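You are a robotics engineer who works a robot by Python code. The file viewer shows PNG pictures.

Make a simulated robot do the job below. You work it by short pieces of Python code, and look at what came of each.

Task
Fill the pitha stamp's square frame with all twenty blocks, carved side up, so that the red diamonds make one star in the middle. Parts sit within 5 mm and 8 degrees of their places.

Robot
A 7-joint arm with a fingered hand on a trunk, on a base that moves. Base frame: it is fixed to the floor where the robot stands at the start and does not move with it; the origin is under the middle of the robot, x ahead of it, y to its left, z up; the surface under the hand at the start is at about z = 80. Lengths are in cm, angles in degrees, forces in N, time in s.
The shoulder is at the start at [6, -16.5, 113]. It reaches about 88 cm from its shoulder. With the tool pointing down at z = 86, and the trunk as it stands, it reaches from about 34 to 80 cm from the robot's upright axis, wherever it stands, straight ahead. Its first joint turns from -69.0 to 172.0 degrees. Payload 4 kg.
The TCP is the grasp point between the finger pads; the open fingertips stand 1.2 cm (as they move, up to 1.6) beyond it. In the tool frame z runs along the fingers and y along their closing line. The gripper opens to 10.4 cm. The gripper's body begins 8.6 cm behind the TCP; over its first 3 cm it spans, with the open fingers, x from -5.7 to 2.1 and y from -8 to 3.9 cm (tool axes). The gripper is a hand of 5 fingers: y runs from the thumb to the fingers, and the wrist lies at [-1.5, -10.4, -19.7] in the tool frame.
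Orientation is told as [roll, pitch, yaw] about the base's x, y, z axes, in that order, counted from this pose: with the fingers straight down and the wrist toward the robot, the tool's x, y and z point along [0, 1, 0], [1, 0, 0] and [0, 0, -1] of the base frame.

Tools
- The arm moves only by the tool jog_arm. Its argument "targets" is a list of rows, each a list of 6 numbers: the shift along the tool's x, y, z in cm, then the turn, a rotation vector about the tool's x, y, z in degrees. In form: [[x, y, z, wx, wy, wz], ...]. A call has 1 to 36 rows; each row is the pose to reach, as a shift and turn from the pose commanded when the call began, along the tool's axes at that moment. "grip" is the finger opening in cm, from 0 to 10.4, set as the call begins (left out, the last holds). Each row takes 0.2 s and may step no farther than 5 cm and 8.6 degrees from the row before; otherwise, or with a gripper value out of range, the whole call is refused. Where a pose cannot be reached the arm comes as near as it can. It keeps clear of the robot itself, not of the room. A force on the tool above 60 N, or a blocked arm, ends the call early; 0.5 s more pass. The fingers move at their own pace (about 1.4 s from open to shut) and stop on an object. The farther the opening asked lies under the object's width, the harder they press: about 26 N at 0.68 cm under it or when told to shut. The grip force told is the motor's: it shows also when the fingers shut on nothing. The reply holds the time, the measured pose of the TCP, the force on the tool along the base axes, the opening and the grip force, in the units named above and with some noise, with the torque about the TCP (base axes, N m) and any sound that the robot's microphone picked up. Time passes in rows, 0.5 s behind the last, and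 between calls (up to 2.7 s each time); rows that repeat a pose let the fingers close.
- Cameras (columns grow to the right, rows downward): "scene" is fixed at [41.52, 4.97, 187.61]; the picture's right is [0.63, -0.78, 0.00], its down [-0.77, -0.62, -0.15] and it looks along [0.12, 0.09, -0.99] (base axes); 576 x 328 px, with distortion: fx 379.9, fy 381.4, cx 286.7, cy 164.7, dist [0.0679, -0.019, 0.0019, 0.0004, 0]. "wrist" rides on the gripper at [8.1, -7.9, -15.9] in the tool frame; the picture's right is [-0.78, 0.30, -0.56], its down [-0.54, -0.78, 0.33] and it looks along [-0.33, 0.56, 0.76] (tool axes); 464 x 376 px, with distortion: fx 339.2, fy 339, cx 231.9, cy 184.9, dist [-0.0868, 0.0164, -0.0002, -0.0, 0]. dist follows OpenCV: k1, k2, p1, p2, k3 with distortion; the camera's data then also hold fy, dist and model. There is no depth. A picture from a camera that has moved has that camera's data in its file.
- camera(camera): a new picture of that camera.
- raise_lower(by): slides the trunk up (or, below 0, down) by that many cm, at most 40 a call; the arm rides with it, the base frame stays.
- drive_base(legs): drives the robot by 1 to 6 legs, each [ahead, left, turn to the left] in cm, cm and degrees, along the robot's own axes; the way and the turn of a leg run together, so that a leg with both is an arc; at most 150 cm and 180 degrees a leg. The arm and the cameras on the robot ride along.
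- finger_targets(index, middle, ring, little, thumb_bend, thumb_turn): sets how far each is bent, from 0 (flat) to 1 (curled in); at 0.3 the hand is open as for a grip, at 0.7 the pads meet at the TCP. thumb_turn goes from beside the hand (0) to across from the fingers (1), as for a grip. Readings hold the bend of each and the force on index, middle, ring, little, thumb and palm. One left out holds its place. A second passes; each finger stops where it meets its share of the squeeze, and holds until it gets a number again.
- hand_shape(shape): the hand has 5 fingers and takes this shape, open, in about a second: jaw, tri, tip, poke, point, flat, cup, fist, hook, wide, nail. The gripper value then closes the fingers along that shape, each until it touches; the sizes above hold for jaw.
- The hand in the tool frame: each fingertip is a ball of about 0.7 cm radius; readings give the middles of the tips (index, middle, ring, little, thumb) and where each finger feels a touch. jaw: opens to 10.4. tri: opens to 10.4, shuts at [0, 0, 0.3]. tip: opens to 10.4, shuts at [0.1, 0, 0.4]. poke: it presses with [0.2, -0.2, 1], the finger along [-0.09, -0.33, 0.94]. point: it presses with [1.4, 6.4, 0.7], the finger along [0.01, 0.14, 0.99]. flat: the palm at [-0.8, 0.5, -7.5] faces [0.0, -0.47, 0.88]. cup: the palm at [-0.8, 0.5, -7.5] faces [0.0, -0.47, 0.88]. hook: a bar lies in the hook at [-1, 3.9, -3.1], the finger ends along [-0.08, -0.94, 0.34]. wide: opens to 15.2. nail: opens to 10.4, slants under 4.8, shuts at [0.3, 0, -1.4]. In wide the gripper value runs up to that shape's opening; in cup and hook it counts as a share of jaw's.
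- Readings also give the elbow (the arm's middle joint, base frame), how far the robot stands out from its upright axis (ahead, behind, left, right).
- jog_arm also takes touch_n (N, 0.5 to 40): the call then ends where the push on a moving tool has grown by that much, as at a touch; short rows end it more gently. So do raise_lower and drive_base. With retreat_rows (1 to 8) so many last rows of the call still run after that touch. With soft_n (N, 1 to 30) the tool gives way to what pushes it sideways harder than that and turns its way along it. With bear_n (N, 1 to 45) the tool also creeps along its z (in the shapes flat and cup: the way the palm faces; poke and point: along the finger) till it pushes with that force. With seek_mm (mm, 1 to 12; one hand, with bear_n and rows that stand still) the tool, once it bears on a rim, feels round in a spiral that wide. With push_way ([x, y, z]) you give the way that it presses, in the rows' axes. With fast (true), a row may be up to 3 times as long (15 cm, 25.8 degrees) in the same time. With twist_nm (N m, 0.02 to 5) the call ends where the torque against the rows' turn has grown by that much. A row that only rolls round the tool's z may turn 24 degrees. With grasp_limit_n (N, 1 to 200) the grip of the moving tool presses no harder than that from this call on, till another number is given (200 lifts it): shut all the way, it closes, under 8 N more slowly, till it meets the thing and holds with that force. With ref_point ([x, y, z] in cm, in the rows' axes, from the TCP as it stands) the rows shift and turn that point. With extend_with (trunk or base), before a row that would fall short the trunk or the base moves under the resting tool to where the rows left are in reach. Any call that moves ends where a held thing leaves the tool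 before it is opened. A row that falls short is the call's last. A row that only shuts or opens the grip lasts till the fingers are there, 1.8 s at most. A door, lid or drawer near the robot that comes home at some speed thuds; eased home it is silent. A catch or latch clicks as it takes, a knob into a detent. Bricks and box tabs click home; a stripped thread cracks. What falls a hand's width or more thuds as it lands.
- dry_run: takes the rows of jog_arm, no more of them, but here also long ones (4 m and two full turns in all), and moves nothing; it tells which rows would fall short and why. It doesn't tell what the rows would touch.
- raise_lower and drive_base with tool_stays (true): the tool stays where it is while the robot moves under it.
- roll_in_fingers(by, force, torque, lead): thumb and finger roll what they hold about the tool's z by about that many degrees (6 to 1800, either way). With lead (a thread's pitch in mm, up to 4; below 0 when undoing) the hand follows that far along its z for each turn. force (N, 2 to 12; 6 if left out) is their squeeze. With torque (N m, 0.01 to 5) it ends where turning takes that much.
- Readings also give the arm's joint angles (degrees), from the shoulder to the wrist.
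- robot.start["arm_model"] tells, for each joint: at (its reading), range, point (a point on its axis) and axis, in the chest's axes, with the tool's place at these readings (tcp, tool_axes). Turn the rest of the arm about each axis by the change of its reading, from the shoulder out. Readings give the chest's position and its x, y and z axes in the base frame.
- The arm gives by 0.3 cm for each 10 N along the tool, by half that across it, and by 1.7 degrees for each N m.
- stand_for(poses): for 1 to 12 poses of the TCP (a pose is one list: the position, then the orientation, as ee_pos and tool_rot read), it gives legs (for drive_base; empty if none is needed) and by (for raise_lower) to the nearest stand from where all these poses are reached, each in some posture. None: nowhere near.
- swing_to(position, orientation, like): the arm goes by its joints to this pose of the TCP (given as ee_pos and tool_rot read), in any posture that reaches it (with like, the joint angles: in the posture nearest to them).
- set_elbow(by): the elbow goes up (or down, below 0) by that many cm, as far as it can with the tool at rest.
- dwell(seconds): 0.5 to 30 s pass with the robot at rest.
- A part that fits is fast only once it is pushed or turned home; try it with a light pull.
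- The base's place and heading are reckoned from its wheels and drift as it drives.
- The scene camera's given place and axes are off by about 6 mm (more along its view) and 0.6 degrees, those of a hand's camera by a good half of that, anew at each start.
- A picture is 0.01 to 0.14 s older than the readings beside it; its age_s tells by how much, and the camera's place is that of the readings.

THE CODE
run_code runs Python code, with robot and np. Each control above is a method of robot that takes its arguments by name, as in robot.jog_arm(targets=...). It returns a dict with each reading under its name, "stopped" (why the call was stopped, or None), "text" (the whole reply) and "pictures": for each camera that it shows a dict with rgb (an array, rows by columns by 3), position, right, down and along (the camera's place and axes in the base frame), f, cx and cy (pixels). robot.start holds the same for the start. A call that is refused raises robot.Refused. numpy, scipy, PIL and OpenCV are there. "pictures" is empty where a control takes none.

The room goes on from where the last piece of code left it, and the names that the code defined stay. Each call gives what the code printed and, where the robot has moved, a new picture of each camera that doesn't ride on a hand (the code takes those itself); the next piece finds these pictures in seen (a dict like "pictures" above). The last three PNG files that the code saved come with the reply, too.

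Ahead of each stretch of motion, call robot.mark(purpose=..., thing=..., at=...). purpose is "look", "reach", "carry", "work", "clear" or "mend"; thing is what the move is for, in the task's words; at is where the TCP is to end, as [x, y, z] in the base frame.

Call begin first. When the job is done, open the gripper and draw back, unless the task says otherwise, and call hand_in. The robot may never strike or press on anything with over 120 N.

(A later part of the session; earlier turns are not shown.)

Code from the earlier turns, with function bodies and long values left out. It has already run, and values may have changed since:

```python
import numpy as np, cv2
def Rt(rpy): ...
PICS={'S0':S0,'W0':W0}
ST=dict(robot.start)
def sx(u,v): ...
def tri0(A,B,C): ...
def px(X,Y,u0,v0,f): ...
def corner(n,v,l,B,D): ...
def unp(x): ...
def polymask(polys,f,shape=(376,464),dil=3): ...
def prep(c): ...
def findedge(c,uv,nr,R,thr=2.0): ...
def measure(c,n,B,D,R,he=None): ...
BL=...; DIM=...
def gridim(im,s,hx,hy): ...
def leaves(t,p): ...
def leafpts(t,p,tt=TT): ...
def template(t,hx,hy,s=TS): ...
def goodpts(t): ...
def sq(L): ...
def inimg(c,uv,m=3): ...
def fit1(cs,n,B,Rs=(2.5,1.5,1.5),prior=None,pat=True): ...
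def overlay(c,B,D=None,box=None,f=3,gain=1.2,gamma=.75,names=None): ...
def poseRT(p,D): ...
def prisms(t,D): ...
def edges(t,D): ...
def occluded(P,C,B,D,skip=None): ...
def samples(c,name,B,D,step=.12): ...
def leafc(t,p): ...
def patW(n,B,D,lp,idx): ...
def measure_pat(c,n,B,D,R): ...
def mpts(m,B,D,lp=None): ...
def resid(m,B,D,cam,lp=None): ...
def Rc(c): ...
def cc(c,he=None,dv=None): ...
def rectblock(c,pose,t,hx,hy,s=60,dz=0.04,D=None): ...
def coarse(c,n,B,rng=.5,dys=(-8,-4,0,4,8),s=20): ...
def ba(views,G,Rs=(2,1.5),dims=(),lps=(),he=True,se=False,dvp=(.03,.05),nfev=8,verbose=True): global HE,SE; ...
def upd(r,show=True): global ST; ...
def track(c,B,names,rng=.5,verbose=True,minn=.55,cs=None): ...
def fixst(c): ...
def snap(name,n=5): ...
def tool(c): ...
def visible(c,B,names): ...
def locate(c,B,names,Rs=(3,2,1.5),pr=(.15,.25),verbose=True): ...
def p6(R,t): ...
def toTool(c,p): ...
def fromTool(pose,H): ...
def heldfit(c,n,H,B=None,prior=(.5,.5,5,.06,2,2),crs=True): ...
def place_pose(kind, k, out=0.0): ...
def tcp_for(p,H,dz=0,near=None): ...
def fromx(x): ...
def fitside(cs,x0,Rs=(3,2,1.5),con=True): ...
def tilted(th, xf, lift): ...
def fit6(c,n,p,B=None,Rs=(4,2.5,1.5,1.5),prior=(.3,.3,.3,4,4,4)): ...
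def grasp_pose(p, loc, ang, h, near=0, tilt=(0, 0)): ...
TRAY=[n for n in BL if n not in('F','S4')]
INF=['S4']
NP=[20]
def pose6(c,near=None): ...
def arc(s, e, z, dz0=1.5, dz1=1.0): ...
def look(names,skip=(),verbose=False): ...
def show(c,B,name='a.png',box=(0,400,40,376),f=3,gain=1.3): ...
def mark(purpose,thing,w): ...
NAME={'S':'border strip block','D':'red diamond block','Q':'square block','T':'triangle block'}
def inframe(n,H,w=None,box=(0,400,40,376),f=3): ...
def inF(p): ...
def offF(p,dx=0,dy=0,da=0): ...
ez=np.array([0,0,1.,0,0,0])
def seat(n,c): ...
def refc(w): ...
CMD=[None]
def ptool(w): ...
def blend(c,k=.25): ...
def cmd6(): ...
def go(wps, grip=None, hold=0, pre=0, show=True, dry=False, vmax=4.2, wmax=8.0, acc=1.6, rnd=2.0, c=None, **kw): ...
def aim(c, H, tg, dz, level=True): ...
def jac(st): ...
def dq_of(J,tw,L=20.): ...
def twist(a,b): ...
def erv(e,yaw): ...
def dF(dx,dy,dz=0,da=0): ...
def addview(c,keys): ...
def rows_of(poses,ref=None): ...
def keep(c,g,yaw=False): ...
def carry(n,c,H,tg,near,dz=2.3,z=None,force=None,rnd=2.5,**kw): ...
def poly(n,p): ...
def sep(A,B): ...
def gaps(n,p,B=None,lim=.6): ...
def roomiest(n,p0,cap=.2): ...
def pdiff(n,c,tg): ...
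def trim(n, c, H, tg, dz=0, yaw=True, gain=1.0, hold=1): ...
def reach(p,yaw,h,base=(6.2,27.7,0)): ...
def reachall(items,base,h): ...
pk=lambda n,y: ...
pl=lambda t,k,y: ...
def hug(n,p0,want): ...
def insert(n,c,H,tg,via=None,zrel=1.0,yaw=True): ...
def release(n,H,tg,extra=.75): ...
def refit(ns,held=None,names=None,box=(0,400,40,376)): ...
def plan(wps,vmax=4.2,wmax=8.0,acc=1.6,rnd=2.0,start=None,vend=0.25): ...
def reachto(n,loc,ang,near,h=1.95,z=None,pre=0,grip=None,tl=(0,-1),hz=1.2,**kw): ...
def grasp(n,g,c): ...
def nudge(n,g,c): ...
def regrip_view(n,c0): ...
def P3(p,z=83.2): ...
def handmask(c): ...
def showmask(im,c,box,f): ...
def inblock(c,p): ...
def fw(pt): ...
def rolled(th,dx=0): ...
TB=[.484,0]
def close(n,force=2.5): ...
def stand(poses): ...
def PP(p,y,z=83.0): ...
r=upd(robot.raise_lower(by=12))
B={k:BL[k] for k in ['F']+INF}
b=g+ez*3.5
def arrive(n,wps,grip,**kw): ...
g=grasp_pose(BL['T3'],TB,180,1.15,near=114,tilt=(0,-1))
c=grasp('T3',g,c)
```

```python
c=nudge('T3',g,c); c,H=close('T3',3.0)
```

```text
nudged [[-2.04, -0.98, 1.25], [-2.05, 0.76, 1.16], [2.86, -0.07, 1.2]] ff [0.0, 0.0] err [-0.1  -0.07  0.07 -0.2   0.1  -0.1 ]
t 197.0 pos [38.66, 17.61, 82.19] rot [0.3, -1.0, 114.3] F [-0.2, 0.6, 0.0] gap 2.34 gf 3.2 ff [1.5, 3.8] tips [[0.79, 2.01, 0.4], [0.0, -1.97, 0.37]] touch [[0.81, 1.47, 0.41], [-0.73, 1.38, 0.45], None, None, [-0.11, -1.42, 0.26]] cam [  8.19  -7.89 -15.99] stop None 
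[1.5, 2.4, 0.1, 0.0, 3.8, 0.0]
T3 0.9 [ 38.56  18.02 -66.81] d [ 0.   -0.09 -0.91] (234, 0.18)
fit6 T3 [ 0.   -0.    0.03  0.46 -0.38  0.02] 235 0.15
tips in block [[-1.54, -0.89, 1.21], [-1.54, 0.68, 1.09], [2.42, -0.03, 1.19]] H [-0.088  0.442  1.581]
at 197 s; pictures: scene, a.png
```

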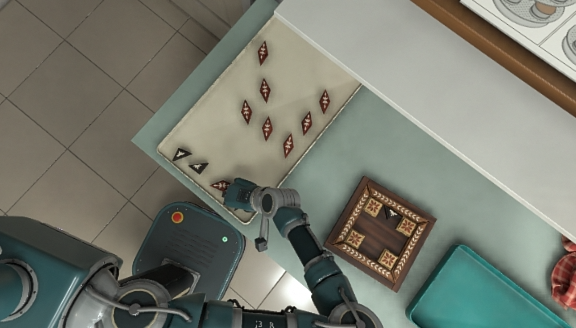

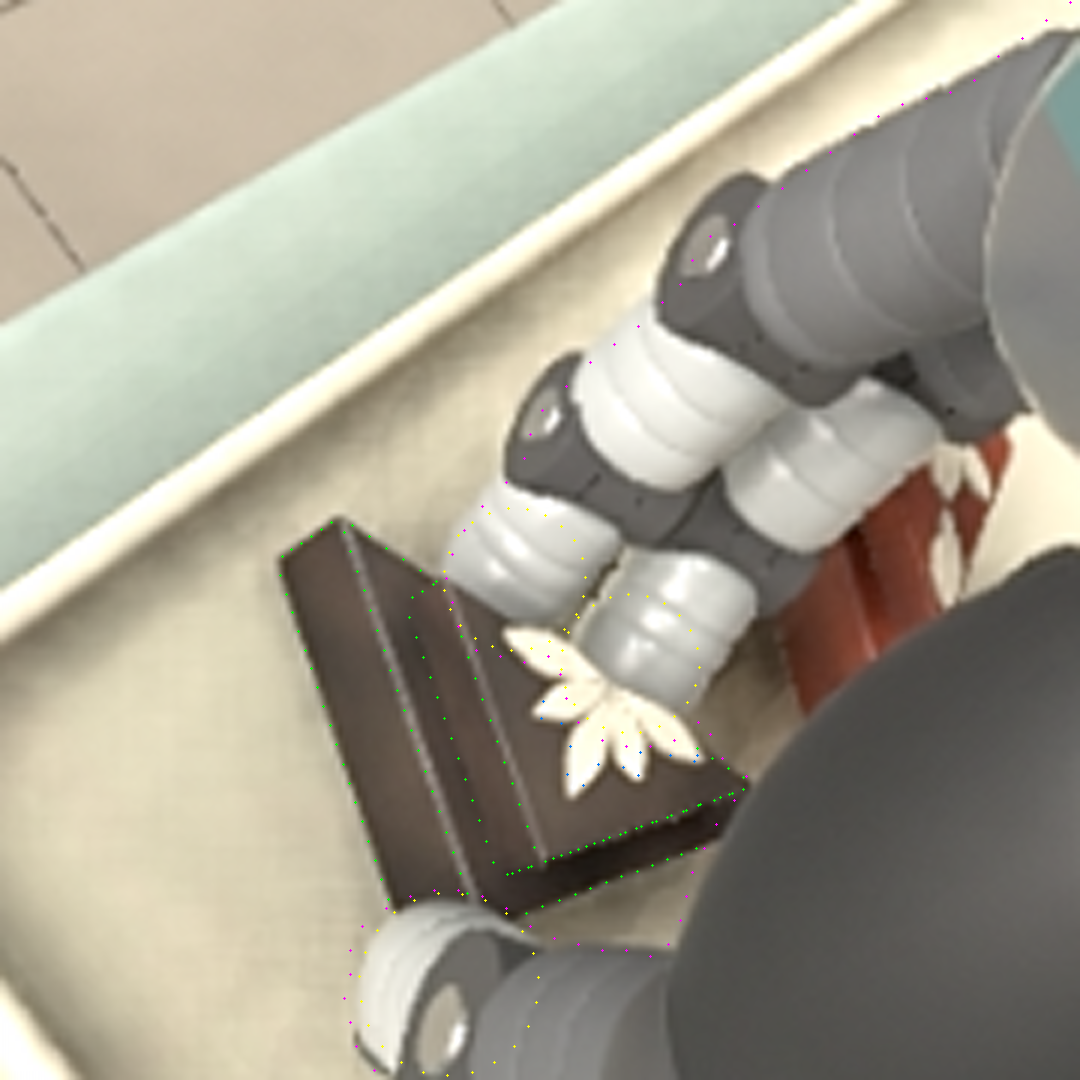

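```python
def rad(p,k,d):
    a=np.radians(BL['F'][2]+90*k); return np.array(p)+[d*np.cos(a),d*np.sin(a),0]
tg=hug('T3',place_pose('T',1),{'S1':.0}); tg=offF(tg,-.02); print(inF(tg),gaps('T3',tg))
t1=rad(tg,1,-2.6); w=tcp_for(t1,H,0,97.5); w2=tcp_for(tg,H,1,97.5); w2[4]-=23
assert go(arc(cmd6(),w,86.0)+[w2],dry=True,rnd=2.5)
c,H=carry('T3',c,H,t1,97.5,dz=2.45,z=86.0); print(pdiff('T3',c,t1),gaps('T3',c['B']['T3']))
```

```text
[-0.02, 6.33, -90.0, 0.0, 0.0, 0.0] {'S1': 0.0, 'Q1': 0.168, 'Q3': 0.177}
17 every row is in reach
t 200.3 pos [55.77, -13.57, 85.24] rot [0.7, -0.6, 98.8] F [0.9, -0.3, -1.2] gap 2.34 gf 3.1 ff [1.5, 3.6] tips [[0.79, 2.01, 0.4], [0.0, -1.97, 0.37]] touch [[0.83, 1.46, 0.35], [-0.77, 1.42, 0.47], None, None, [-0.04, -1.49, 0.27]] cam [  8.35  -7.81 -15.76] stop None 
   rows 15 q [66.8, 78.9, -101.7, 57.6, 142.0, -76.3, -123.4] elbow [32.02, -16.57, 121.22] chest z 125.07 []
loc ['F', 'S1', 'S2', 'Q4', 'Q3', 'T4'] dv [ 0.16 -0.05  0.01 -0.   -0.03 -0.03] n 2142 med 0.18
fit6 T3 [-0.02 -0.09  0.1  -0.16 -0.43  0.34] 232 0.12
score 0.9 pose [-0.02, 3.75, -89.41, 2.5, 0.63, -0.21] tips [[-1.63, -0.85, 1.12], [-1.62, 0.72, 0.99], [2.34, -0.0, 1.08]] slip [ 0.032 -0.085 -0.102] [ 0.2 -0.4 -0.3]
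arm err [ 0.01  0.1  -0.06 -0.23 -0.01  0.25]
[ 0.00974324 -0.01666354 -0.58934974] {'Q1': 0.19, 'Q3': 0.159}
at 200 s; pictures: scene, a.png
```

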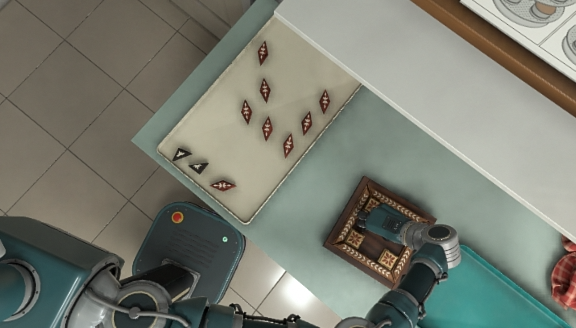

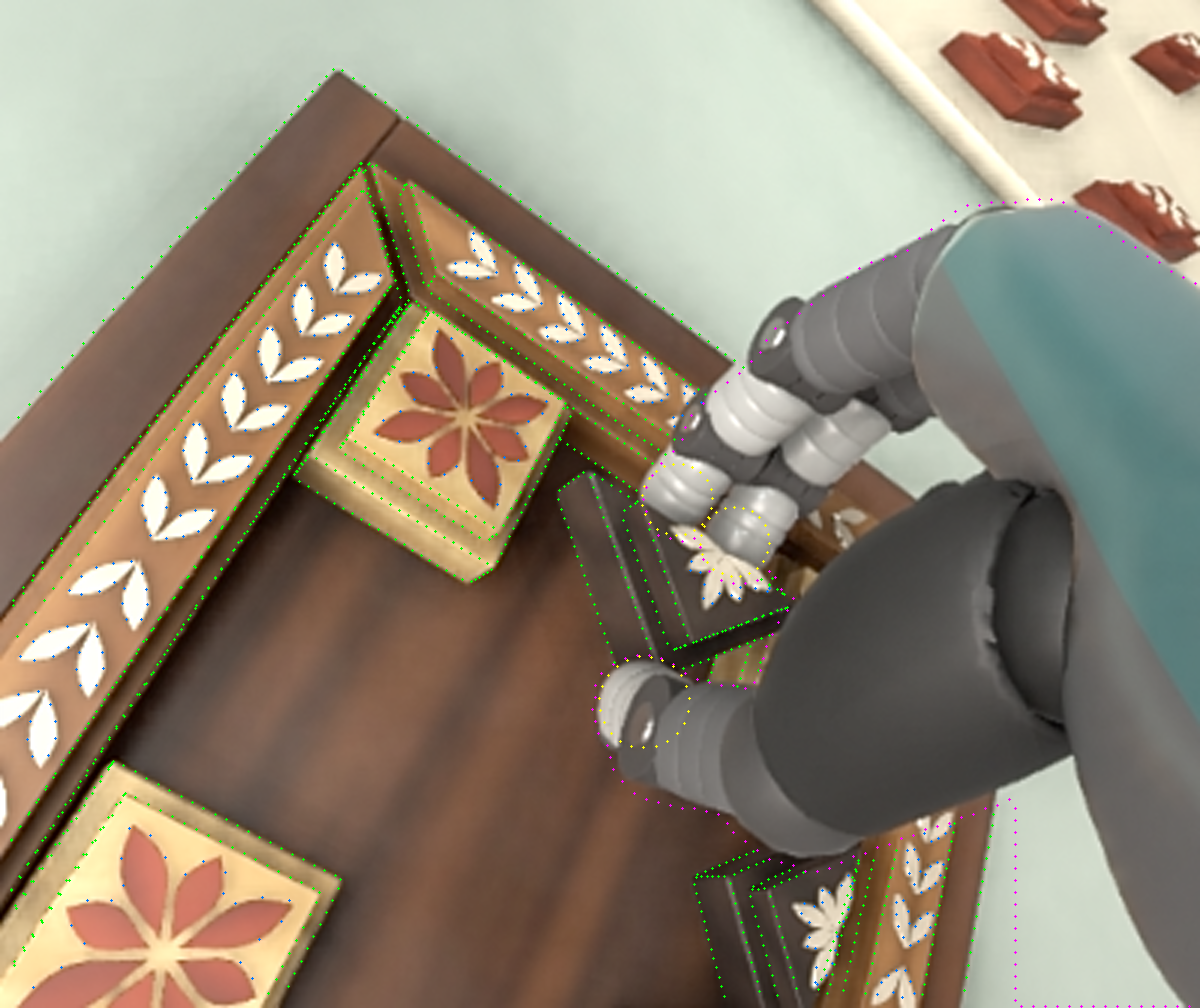

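```python
c,H=trim('T3',c,H,t1,dz=-.95,yaw=False,hold=0)
g_=gaps('T3',c['B']['T3']); assert min(g_.values())>.02
c,H=trim('T3',c,H,t1,dz=-(c['B']['T3'][3]-DIM['zf']-.07),yaw=False,hold=0); print(ST['finger forces'],ST['touch'])
```

```text
t 201.5 F [0.5, 0.2, 0.7] ff [1.3, 3.7] gap 2.34 step [ 0.01 -0.02 -0.95  0.    0.    0.  ]
loc ['F', 'S1', 'S2', 'Q4', 'Q3', 'T4'] dv [ 0.07 -0.03 -0.02  0.07  0.04  0.13] n 2103 med 0.18
fit6 T3 [ 0.   -0.07  0.04  0.16 -0.22  0.04] 227 0.1
score 0.89 pose [-0.01, 3.66, -89.36, 1.57, 0.88, -0.15] tips [[-1.65, -0.83, 1.07], [-1.64, 0.73, 0.94], [2.32, 0.01, 1.04]] slip [ 0.008 -0.015 -0.043] [-0.1 -0.2 -0. ]
arm err [ 0.02 -0.05 -0.02 -0.01  0.07  0.  ]
gaps {'Q1': 0.176, 'Q3': 0.174} off [-0.02  0.07 -0.64]
t 202.8 F [0.2, -0.6, -0.1] ff [1.5, 3.7] gap 2.34 step [-0.02  0.07 -1.5   0.    0.    0.  ]
loc ['F', 'S1', 'S2', 'Q4', 'Q3', 'T4'] dv [ 0.11 -0.02 -0.02  0.09  0.12  0.12] n 2084 med 0.18
fit6 T3 [-0.   -0.05  0.06 -0.31 -0.61 -0.51] 231 0.08
score 0.89 pose [-0.06, 3.65, -89.88, 0.21, 1.42, -0.52] tips [[-1.68, -0.83, 1.03], [-1.68, 0.74, 0.88], [2.29, 0.04, 0.96]] slip [ 0.009 -0.044 -0.063] [ 0.4 -0.6  0.5]
arm err [-0.03 -0.04  0.08  0.03 -0.02 -0.01]
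gaps {'Q1': 0.219, 'Q3': 0.131} off [ 0.04  0.08 -0.12]
[1.5, 2.3, 0.1, 0.0, 3.7, 0.1] [[0.78, 1.52, 0.4], [-0.83, 1.4, 0.49], None, None, [-0.07, -1.52, 0.26]]
at 203 s; pictures: scene, a.png
```

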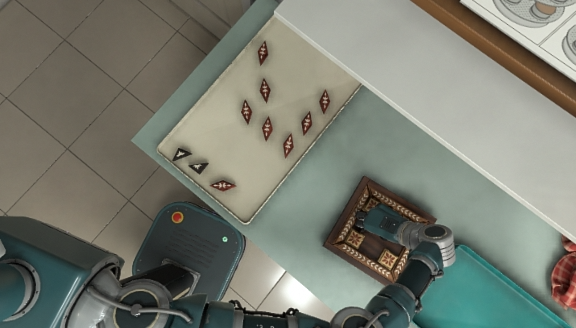

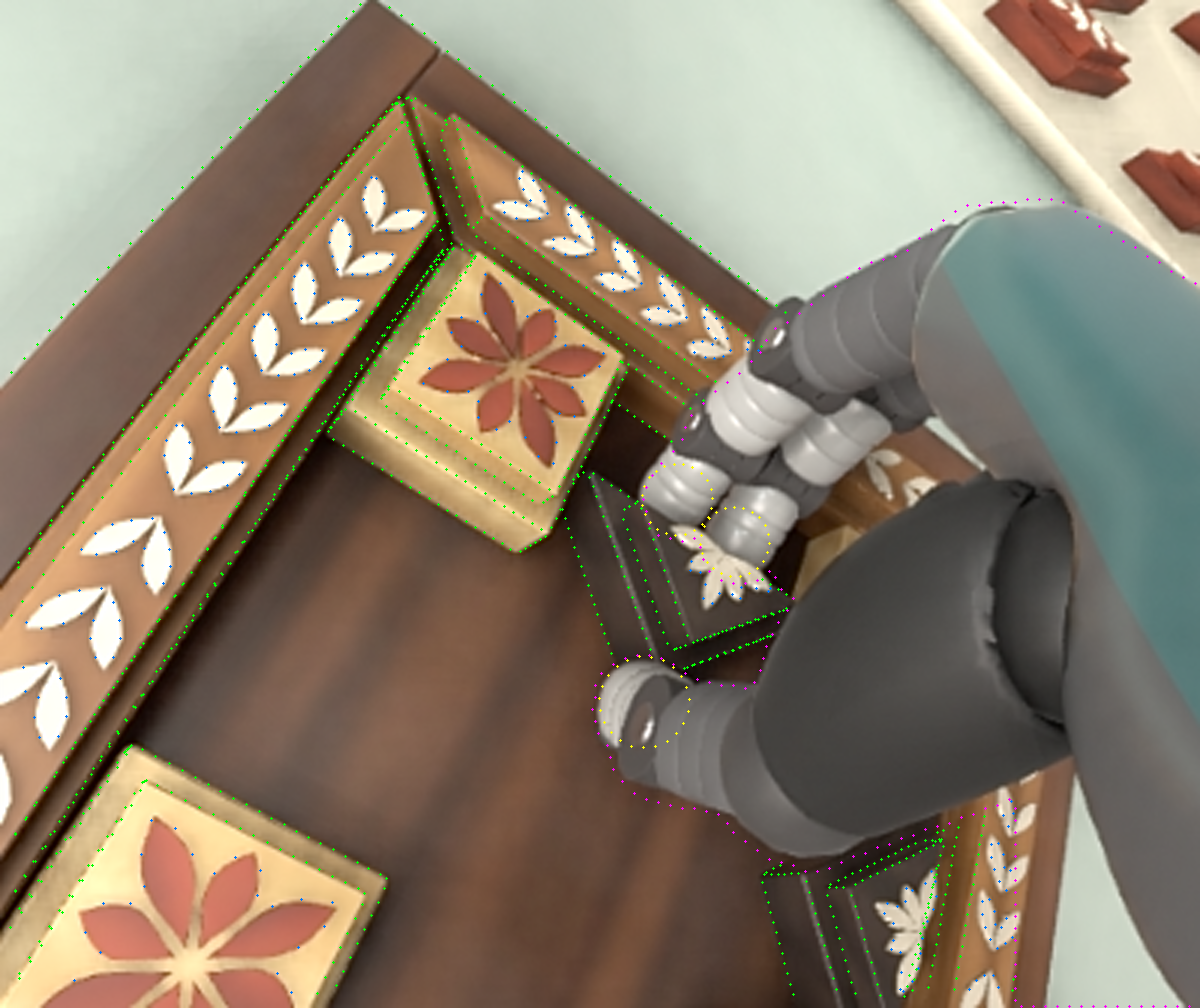

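```python
mark('clear',NAME['T'],cmd6()); c=release('T3',H,t1,extra=1.5); print(inblock(c,BL['T3']),ST['fingertips'],ST['finger forces'])
```

```text
fit6 T3 [-0.03 -0.11  0.27  1.32 -1.7  -0.48] 295 0.09
t 204.1 landed 0.94 [-0.03, 3.77, -88.61, 0.0, 0.0, 0.0] (271, 0.19) 6dof [-0.08, 3.67, -89.07, 0.27, 1.88, 1.05] gaps {'Q1': 0.213, 'Q3': 0.137} ff [0.0, 0.0] []
[[-2.02 -0.93  1.35]
 [-1.91  0.7   1.35]
 [ 3.04 -0.11  1.4 ]] [[0.82, 2.52, 0.39], [-0.81, 2.41, 0.38], [-2.54, -0.7, -6.12], [-3.66, -0.71, -6.63], [0.0, -2.54, 0.28]] [0.0, 3.7, 0.0, 0.0, 0.0, 0.0]
at 204 s; pictures: scene, a.png
```

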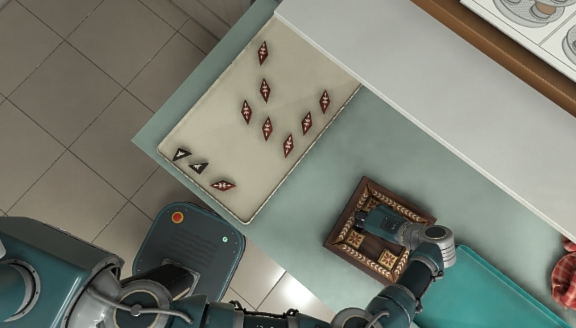

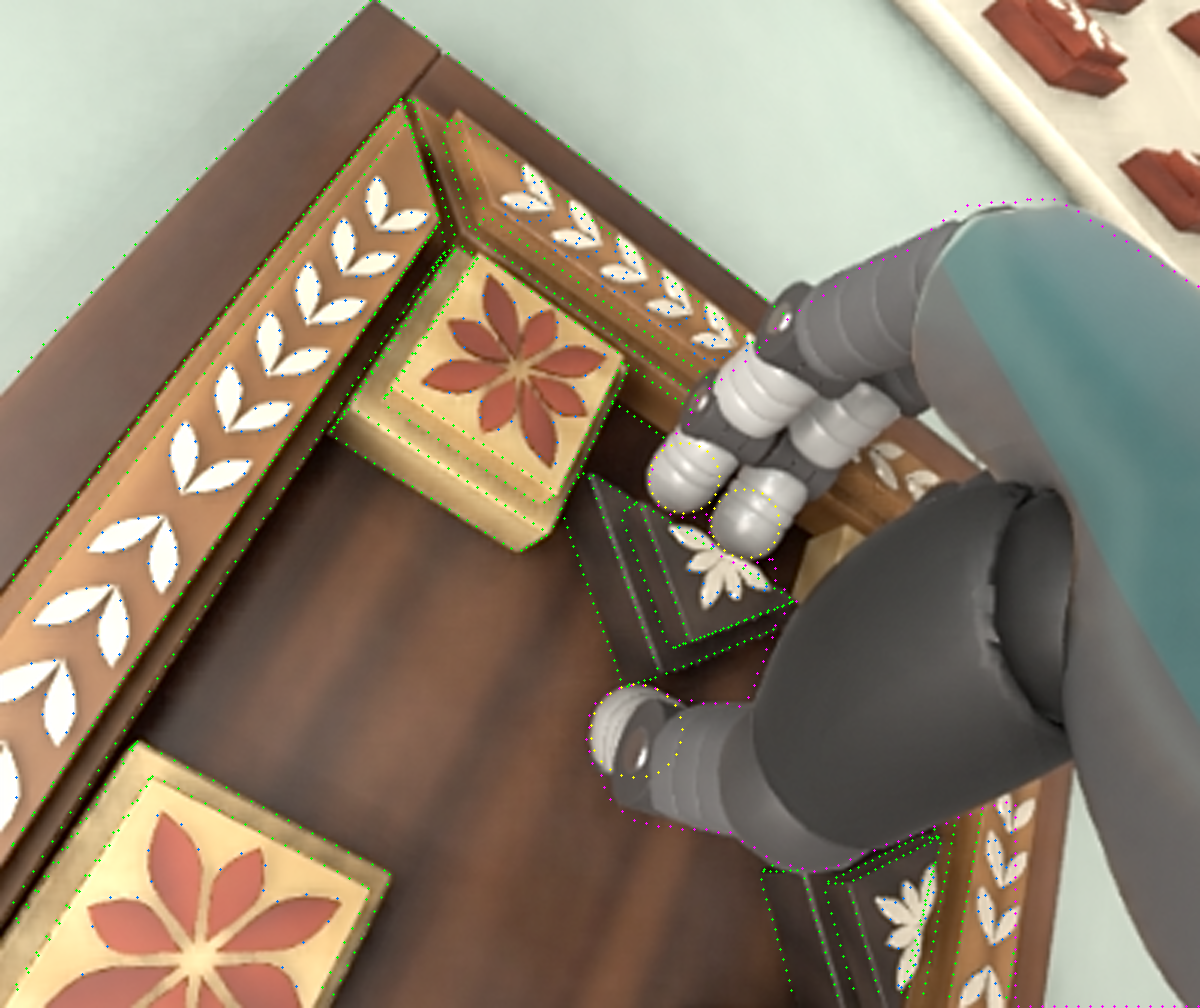

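```python
print(ST['touch'],ST['contact_force'])
c=snap('M9',8); B={k:BL[k] for k in ['F']+INF}; locate(c,B,['F','S2','Q3','Q4','T4']); 
p=fit6(c,'S1',B['S1'],B,Rs=(4,2.5,1.5),prior=(.3,.3,.3,6,3,3)); print(inF(p)); B['S1']=p
B['T3'],q=fit1([c],'T3',B); BL['T3']=B['T3']; print(inF(B['T3']),q,inblock(c,B['T3'])); print(inF(fit6(c,'T3',B['T3'],B))); show(c,B)
```

```text
[None, [-0.82, 4.56, -0.63], None, None, None] [1.0, -2.9, 0.9]
loc ['F', 'S2', 'Q3', 'Q4', 'T4'] dv [-0.12 -0.07 -0.08  0.21 -0.12  0.16] n 1661 med 0.19
fit6 S1 [-0.04 -0.    0.15 -4.14 -0.67  0.19] 393 0.22
[-0.1, 8.42, 90.18, 0.15, -0.12, 4.2]
[-0.04, 3.77, -88.6, 0.0, 0.0, 0.0] (270, 0.19) [[-2.02 -0.92  1.35]
 [-1.91  0.71  1.35]
 [ 3.04 -0.11  1.4 ]]
fit6 T3 [-0.03 -0.11  0.27  1.35 -1.69 -0.49] 288 0.09
[-0.08, 3.66, -89.07, 0.27, 1.87, 1.08]
at 204 s; pictures: a.png
```

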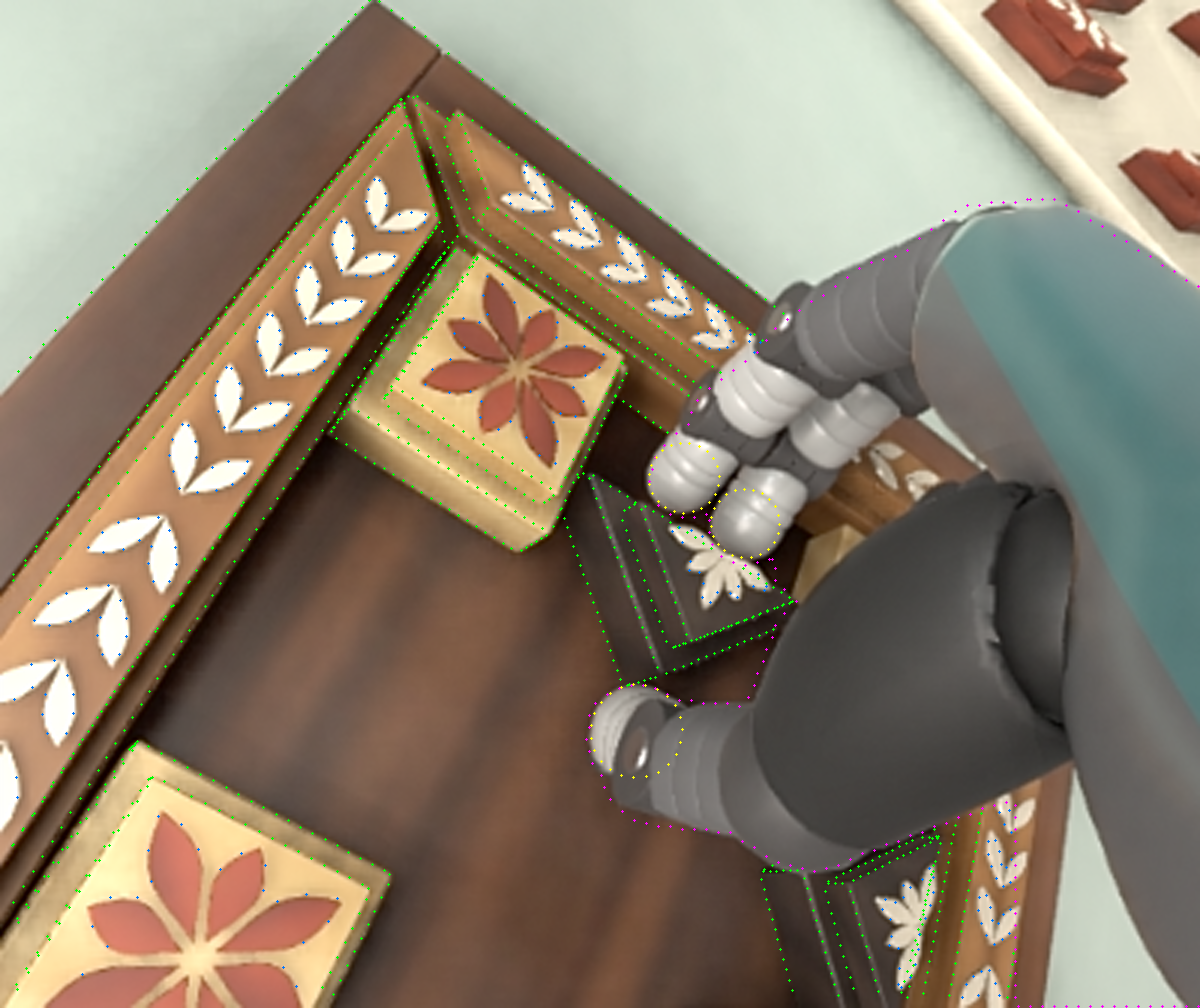

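```python
def thumbpose(c,p,xyz,pitch,yaw=None):
    R,t=poseRT(np.array(p),DIM); s=pose6(c); e=np.array([s[3],pitch,s[5] if yaw is None else yaw]); th=np.array(c['st']['fingertips'][4]); th[0]=0.
    return np.r_[t+R@np.array(xyz)-Rt(e)@th,e]
W=[thumbpose(c,BL['T3'],[3.3,-.08,1.35],-2),thumbpose(c,BL['T3'],[3.3,-.05,1.3],-11),thumbpose(c,BL['T3'],[2.95,0,1.22],-24)]
mark('work',NAME['T'],W[-1]); print(np.round(W,2),pose6(c).round(2)); assert go(W,c=c,dry=True,rnd=.3,wmax=6,vmax=1.5,acc=.6)
r=go(W,c=c,rnd=.3,wmax=6,vmax=1.5,acc=.6); print(r['finger forces'])
def lookF(ns=(),box=(0,400,40,376),skip=()):
    NP[0]+=1; c=snap('P%d'%NP[0],8); B={k:BL[k] for k in ['F']+INF}; c['names']=locate(c,B,[k for k in ['F']+INF if k not in ns and k not in skip],verbose=True)
    for n in ns:
        sc,p=coarse(c,n,B,.4,dys=(-6,-3,0,3,6)); B[n]=p if sc>.5 else B[n]; B[n],q=fit1([c],n,B); BL[n]=B[n]; print(n,round(sc,2),inF(B[n])[:3],q,gaps(n,B[n]))
    c['B']={k:v.copy() for k,v in B.items()}; show(c,B,box=box); return c
c=lookF(['T3','S1']); print(inblock(c,BL['T3']))
```

```text
[[ 55.78 -13.96  82.95   0.28  -2.    98.79]
 [ 55.83 -14.04  83.29   0.28 -11.    98.79]
 [ 55.86 -13.92  83.74   0.28 -24.    98.79]] [ 55.71 -13.7   82.94   0.28  -0.64  98.79]
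7 would fall short: row 5, 6, 7 (row 5: the arm is stretched; short by 0.1 cm and 4.0 degrees; the last pose is in reach with the trunk moved by -5.0 cm; with extend_with the robot looks for a place from which the rows are in reach)
Traceback (most recent call last):
  File "code129", line 5, in <module>
    mark('work',NAME['T'],W[-1]); print(np.round(W,2),pose6(c).round(2)); assert go(W,c=c,dry=True,rnd=.3,wmax=6,vmax=1.5,acc=.6)
                                                                                 ~~^^^^^^^^^^^^^^^^^^^^^^^^^^^^^^^^^^^^^^^^^^^^^^
AssertionError
at 204 s; pictures: scene
```

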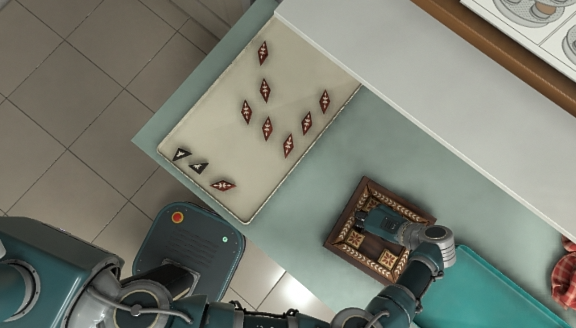

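```python
def lookF(ns=(),box=(0,400,40,376),skip=()):
    NP[0]+=1; c=snap('P%d'%NP[0],8); B={k:BL[k] for k in ['F']+INF}; c['names']=locate(c,B,[k for k in ['F']+INF if k not in ns and k not in skip],verbose=True)
    for n in ns:
        sc,p=coarse(c,n,B,.4,dys=(-6,-3,0,3,6)); B[n]=p if sc>.5 else B[n]; B[n],q=fit1([c],n,B); BL[n]=B[n]; print(n,round(sc,2),inF(B[n])[:3],q,gaps(n,B[n]))
    c['B']={k:v.copy() for k,v in B.items()}; show(c,B,box=box); return c
s=cmd6(); ur=np.r_[rad([0,0,0],1,1)[:2],0,0,0,0]
mark('clear',NAME['T'],s+ez*2.1); r=go([s-ur*.25+ez*.15,s-ur*.2+ez*2.1],rnd=.2,vmax=1.0,acc=.6,show=False); print(r['finger forces'])
c=lookF(['T3','S1']); print(inblock(c,BL['T3']))
```

```text
[0.0, 0.0, 0.0, 0.0, 0.0, 0.0]
loc ['F', 'S2', 'Q4', 'Q3', 'T4'] dv [-0.03  0.06 -0.04  0.12  0.01  0.25] n 1709 med 0.21
T3 0.95 [-0.04, 3.78, -88.54] (338, 0.15) {'Q1': 0.223, 'Q3': 0.126}
S1 0.82 [-0.05, 8.35, 90.21] (387, 0.23) {'S4': 0.269, 'S2': 0.159, 'Q1': -0.012, 'Q3': -0.022, 'w+x': 0.202, 'w-x': 0.084, 'w+y': 0.057}
[[-1.88 -0.82  3.39]
 [-1.93  0.83  3.37]
 [ 3.02  0.02  3.43]]
at 205 s; pictures: scene, a.png
```

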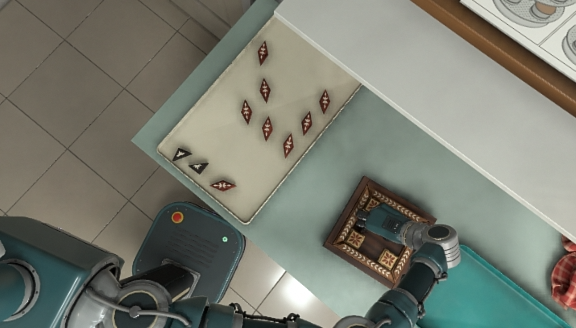

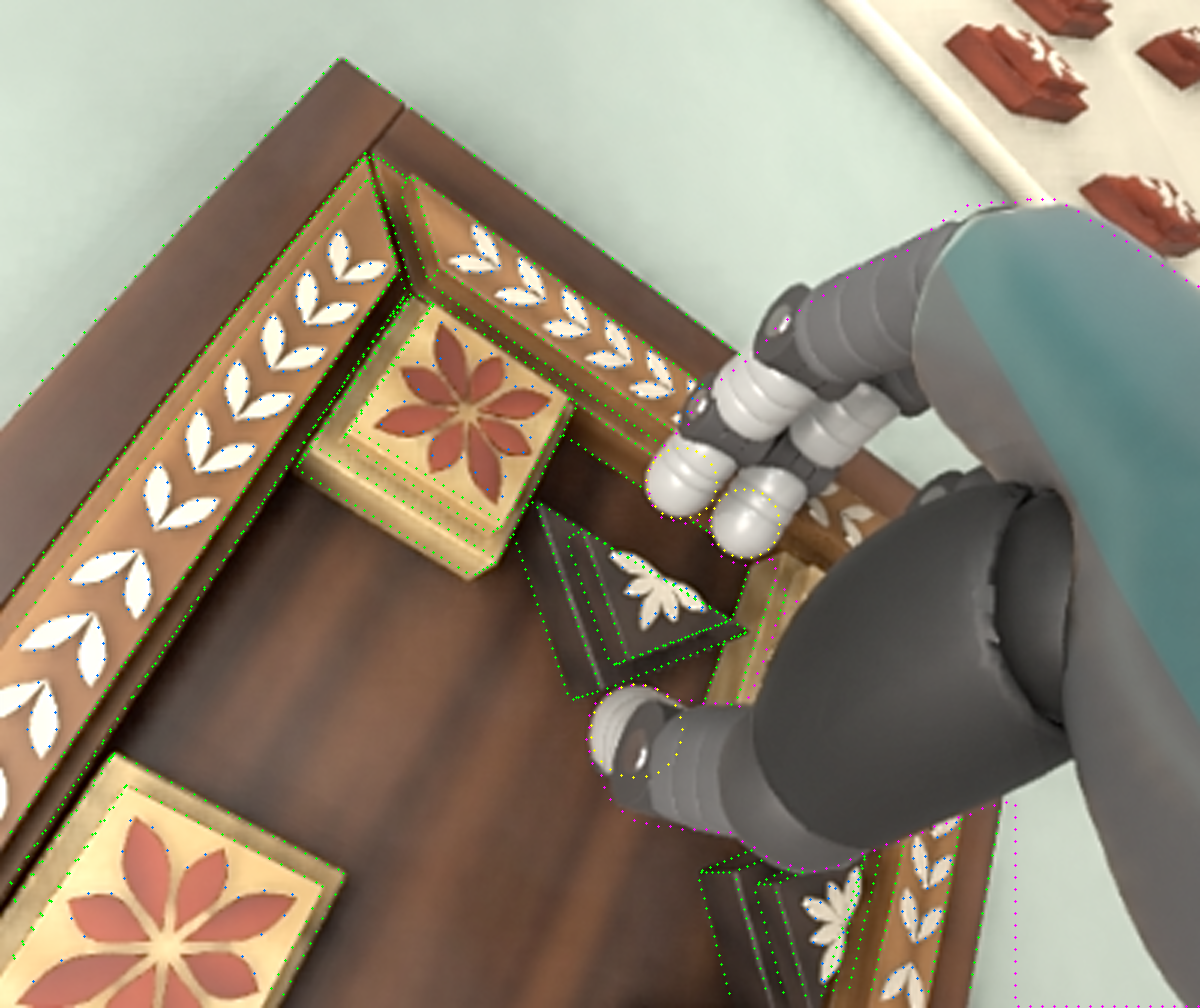

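```python
def thumbpose(c,p,xyz,th=None):
    R,t=poseRT(np.array(p),DIM); e=pose6(c)[3:]
    if th is None: th=np.array(c['st']['fingertips'][4])
    return np.r_[t+R@np.array(xyz)-Rt(e)@np.array(th),e]
TH=[0,-6.1,.17]; W=[thumbpose(c,BL['T3'],[3.2,0,3.4],TH),thumbpose(c,BL['T3'],[3.2,0,2.9],TH)]
mark('reach',NAME['T'],W[-1]-ez*1.7); r=go(W,c=c,grip=10.4,rnd=.3,vmax=.9,acc=.6,show=False); print(r['fingertips'],r['finger_gap'])
c=lookF(['T3'],skip=['S1']); print(inblock(c,BL['T3']))
```

```text
[[0.81, 5.61, 0.25], [-0.74, 5.85, 0.49], [-2.47, -0.72, -5.58], [-3.54, -0.8, -6.16], [0.03, -5.97, 0.25]] 9.73
loc ['F', 'S2', 'Q1', 'Q3', 'T4'] dv [ 0.06 -0.   -0.06 -0.12 -0.02  0.49] n 1206 med 0.27
T3 0.95 [0.04, 3.92, -88.48] (289, 0.19) {'Q1': 0.141, 'Q3': 0.209}
[[-8.43 -1.03  2.87]
 [-8.68  0.52  2.62]
 [ 3.14 -0.18  2.8 ]]
at 208 s; pictures: scene, a.png
```

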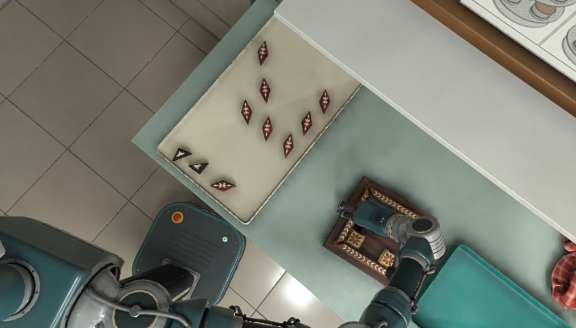

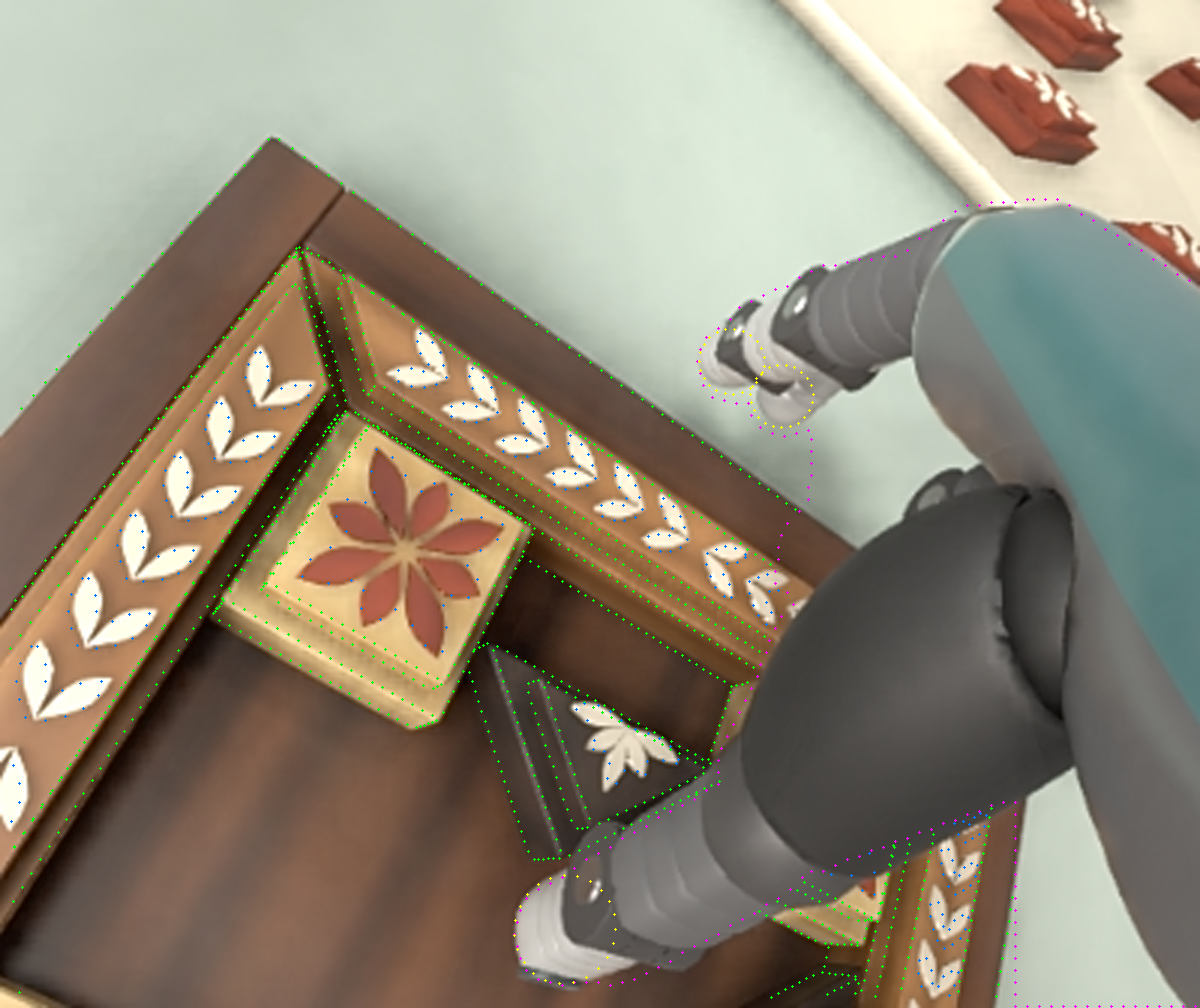

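```python
c=lookF(['T3','Q3','S1'],skip=['Q1','T4','Q4']); print(inblock(c,BL['T3']))
c2=PICS['P%d'%(NP[0]-2)]; B={k:BL[k] for k in ['F']+INF}; locate(c2,B,['F','S2','Q4','T4']); o=track(c2,B,['T3','Q3','S1','Q1'],verbose=False); print({k:inF(v)[:3] for k,v in o.items()})
```

```text
loc ['F', 'S2'] dv [ 0.1  -0.17 -0.02  0.21  0.13  0.04] n 600 med 0.14
T3 0.95 [-0.03, 3.74, -88.74] (295, 0.18) {'Q1': 0.212, 'Q3': 0.137}
Q3 0.93 [-5.09, 4.99, -0.08] (489, 0.18) {'S1': 0.138, 'S2': 0.141, 'T3': 0.151}
S1 0.88 [-0.04, 8.3, 89.99] (577, 0.21) {'S4': 0.2, 'S2': 0.16, 'Q1': -0.094, 'Q3': 0.11, 'w+x': 0.18, 'w-x': 0.106, 'w+y': 0.145}
[[-8.45 -0.93  2.95]
 [-8.7   0.62  2.7 ]
 [ 3.13 -0.12  2.81]]
loc ['F', 'S2', 'Q4', 'T4'] dv [-0.04  0.05 -0.06  0.16 -0.01  0.26] n 1269 med 0.17
{'T3': [-0.05, 3.77, -88.53], 'Q3': [-5.1, 5.02, 0.01], 'S1': [-0.06, 8.34, 90.22]}
at 211 s; pictures: a.png
```

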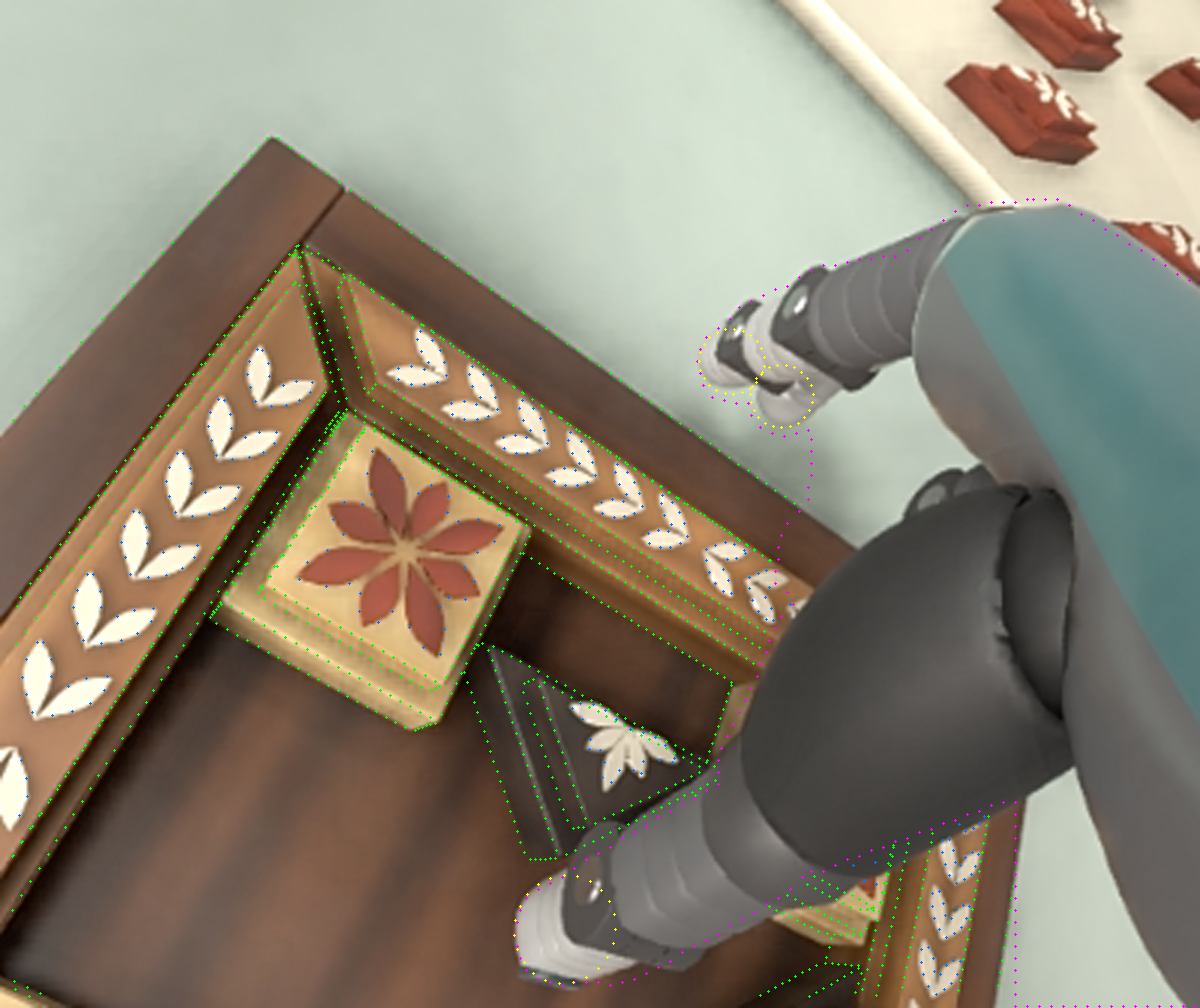

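```python
def thumbF(c,x,y,h,th=None):
    Rf,tf=poseRT(BL['F'],DIM); e=pose6(c)[3:]; th=np.array(c['st']['fingertips'][4]) if th is None else np.array(th)
    return np.r_[np.r_[(tf+Rf@[x,y,0])[:2],DIM['zf']+h]-Rt(e)@th,e]
TH=[0,-6.03,.2]; W=[thumbF(c,0,.72,2.0,TH),thumbF(c,0,.75,1.15,TH),thumbF(c,0,1.2,1.15,TH),thumbF(c,-.02,3.62,1.15,TH)]
mark('work',NAME['T'],W[-1]); assert go(W,c=c,dry=True,rnd=.25,vmax=.7,acc=.6); r=go(W,c=c,rnd=.25,vmax=.7,acc=.6); print(r['fingertips'])
BL['T3']=offF(place_pose('T',1),0,.05); c=lookF(['T3','S1','Q3'],skip=['Q1','T4','Q4']); print(inblock(c,BL['T3']))
```

```text
8 every row is in reach
t 213.7 pos [54.89, -7.35, 82.63] rot [0.5, -0.4, 98.8] F [-0.2, -0.6, 0.2] gap 9.73 gf 0.1 ff [0.0, 0.5] tips [[0.81, 5.61, 0.25], [0.14, -5.91, 0.2]] touch [None, None, None, None, [-0.34, -5.4, 0.08]] cam [  8.1   -7.9  -15.79] stop None 
   rows 8 q [65.2, 78.7, -102.8, 69.3, 141.1, -65.5, -117.7] elbow [31.75, -16.68, 121.09] chest z 125.14 []
[[0.81, 5.61, 0.25], [-0.74, 5.85, 0.49], [-2.47, -0.72, -5.58], [-3.54, -0.8, -6.16], [0.14, -5.91, 0.2]]
loc ['F', 'S4', 'S2'] dv [-0.06  0.03  0.05  0.24  0.14  0.23] n 588 med 0.15
T3 0.66 [0.55, 5.88, -81.28] (152, 0.11) {'S1': -0.088, 'Q1': -0.178}
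S1 0.82 [-0.02, 8.4, 90.34] (620, 0.15) {'S4': 0.284, 'S2': 0.194, 'Q1': 0.035, 'Q3': 0.162, 'T3': 0.028, 'w+x': 0.171, 'w-x': 0.115, 'w+y': -0.006}
Q3 0.92 [-5.07, 4.99, 0.02] (488, 0.26) {'S1': 0.167, 'S2': 0.154}
[[-9.5  -0.21  1.18]
 [-9.55  1.35  0.93]
 [ 2.01 -1.    1.11]]
at 215 s; pictures: scene, a.png
```

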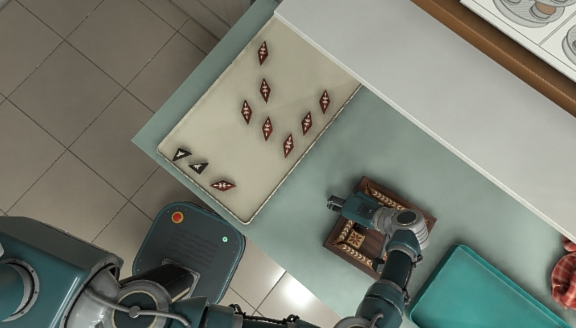

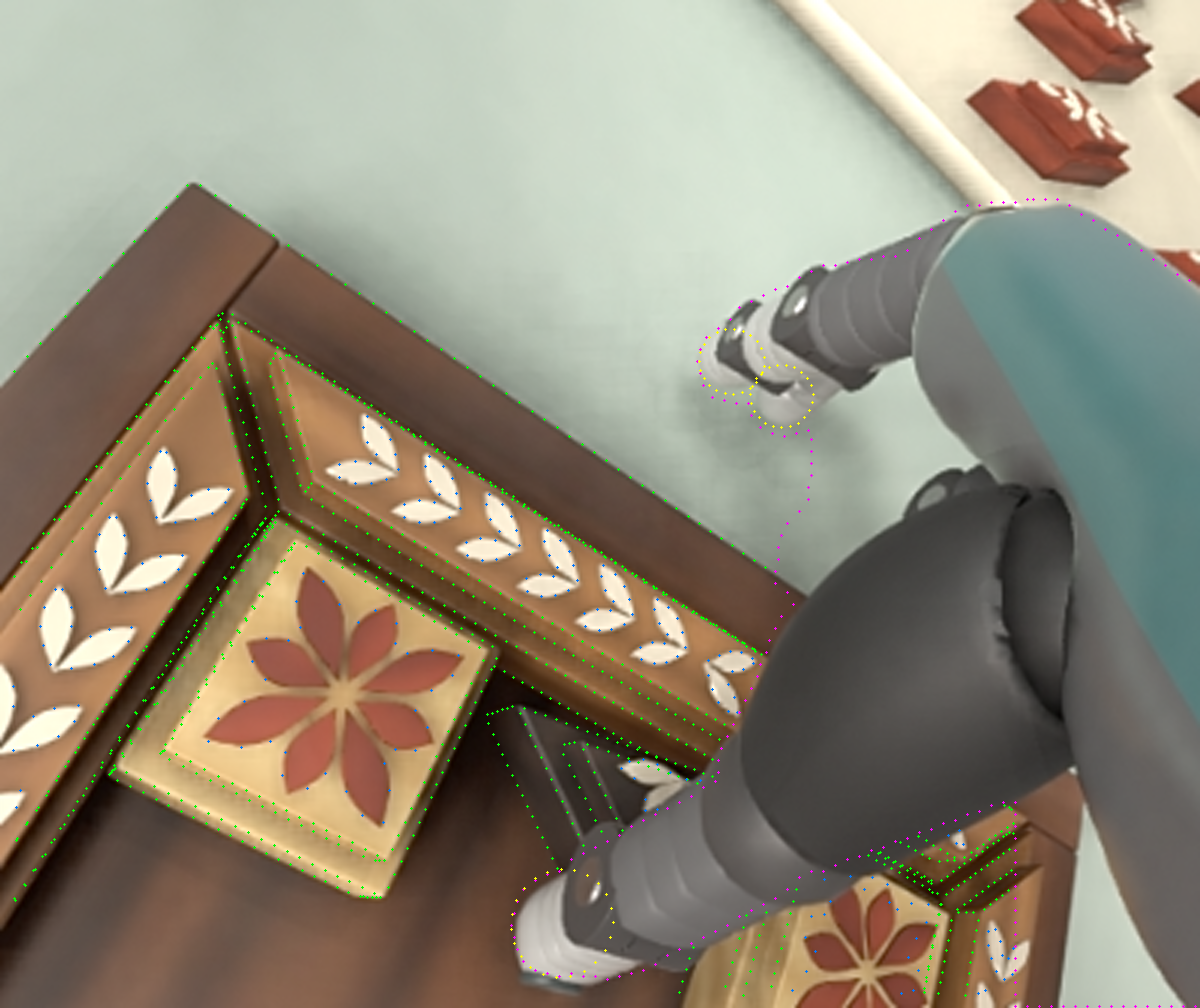

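```python
TH=[.05,-5.97,.2]
o=track(c,{**c['B'],'Q1':offF(BL['Q1'],.2,-.1)},['Q1'],minn=.4); print({k:inF(v) for k,v in o.items()}); BL.update(o)
W=[thumbpose(c,BL['T3'],xyz,TH) for xyz in([2.75,-.65,1.15],[2.98,0,1.15],[2.65,.7,1.15],[1.95,1.3,1.15])]+[thumbF(c,1.2,4.55,1.15,TH)]
print(np.round(W,2)); mark('mend',NAME['T'],W[-1]); r=go(W,c=c,rnd=.15,vmax=.55,acc=.6); print(r['fingertips'])
BL['T3']=offF(place_pose('T',1),0.05,.1); c=lookF(['T3','S1','Q3'],skip=['Q1','T4','Q4']); print(inblock(c,BL['T3']))
```

```text
Q1 0.77 [ 60.79 -11.34   6.1 ] d [-0.01 -0.15 -1.55] (127, 0.27)
{'Q1': [5.21, 4.94, -1.37, 0.0, 0.0, 0.0]}
[[55.31 -7.94 82.64  0.66 -0.55 98.93]
 [56.   -7.97 82.64  0.66 -0.55 98.93]
 [56.58 -7.46 82.64  0.66 -0.55 98.93]
 [56.96 -6.62 82.64  0.66 -0.55 98.93]
 [55.99 -6.34 82.64  0.66 -0.55 98.93]]
t 217.0 pos [56.01, -6.19, 82.77] rot [0.5, -0.4, 98.8] F [-0.4, 0.2, -0.5] gap 9.77 gf 0.1 ff [0.0, 0.2] tips [[0.81, 5.61, 0.25], [0.02, -6.01, 0.03]] touch None cam [  8.12  -7.93 -15.75] stop None 
   rows 8 q [65.2, 77.1, -101.6, 68.7, 140.2, -65.4, -115.9] elbow [32.99, -15.73, 120.91] chest z 125.12 []
[[0.81, 5.61, 0.25], [-0.74, 5.85, 0.49], [-2.47, -0.72, -5.58], [-3.54, -0.8, -6.16], [0.02, -6.01, 0.03]]
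loc ['F', 'S4', 'S2'] dv [-0.11  0.03 -0.03  0.19  0.17  0.21] n 441 med 0.23
T3 0.93 [-0.23, 6.3, -89.8] (284, 0.21) {'S1': -0.007, 'Q3': 0.109}
S1 0.82 [-0.03, 8.43, 90.03] (707, 0.22) {'S4': 0.293, 'S2': 0.25, 'Q1': 0.246, 'Q3': 0.24, 'T3': 0.028, 'w+x': 0.177, 'w-x': 0.109, 'w+y': 0.012}
Q3 0.93 [-5.08, 5.02, 0.09] (425, 0.21) {'S1': 0.207, 'S2': 0.141, 'T3': 0.094}
[[ -9.96   0.44   1.25]
 [-10.23   1.98   1.  ]
 [  1.65   1.47   1.33]]
at 218 s; pictures: scene, a.png
```

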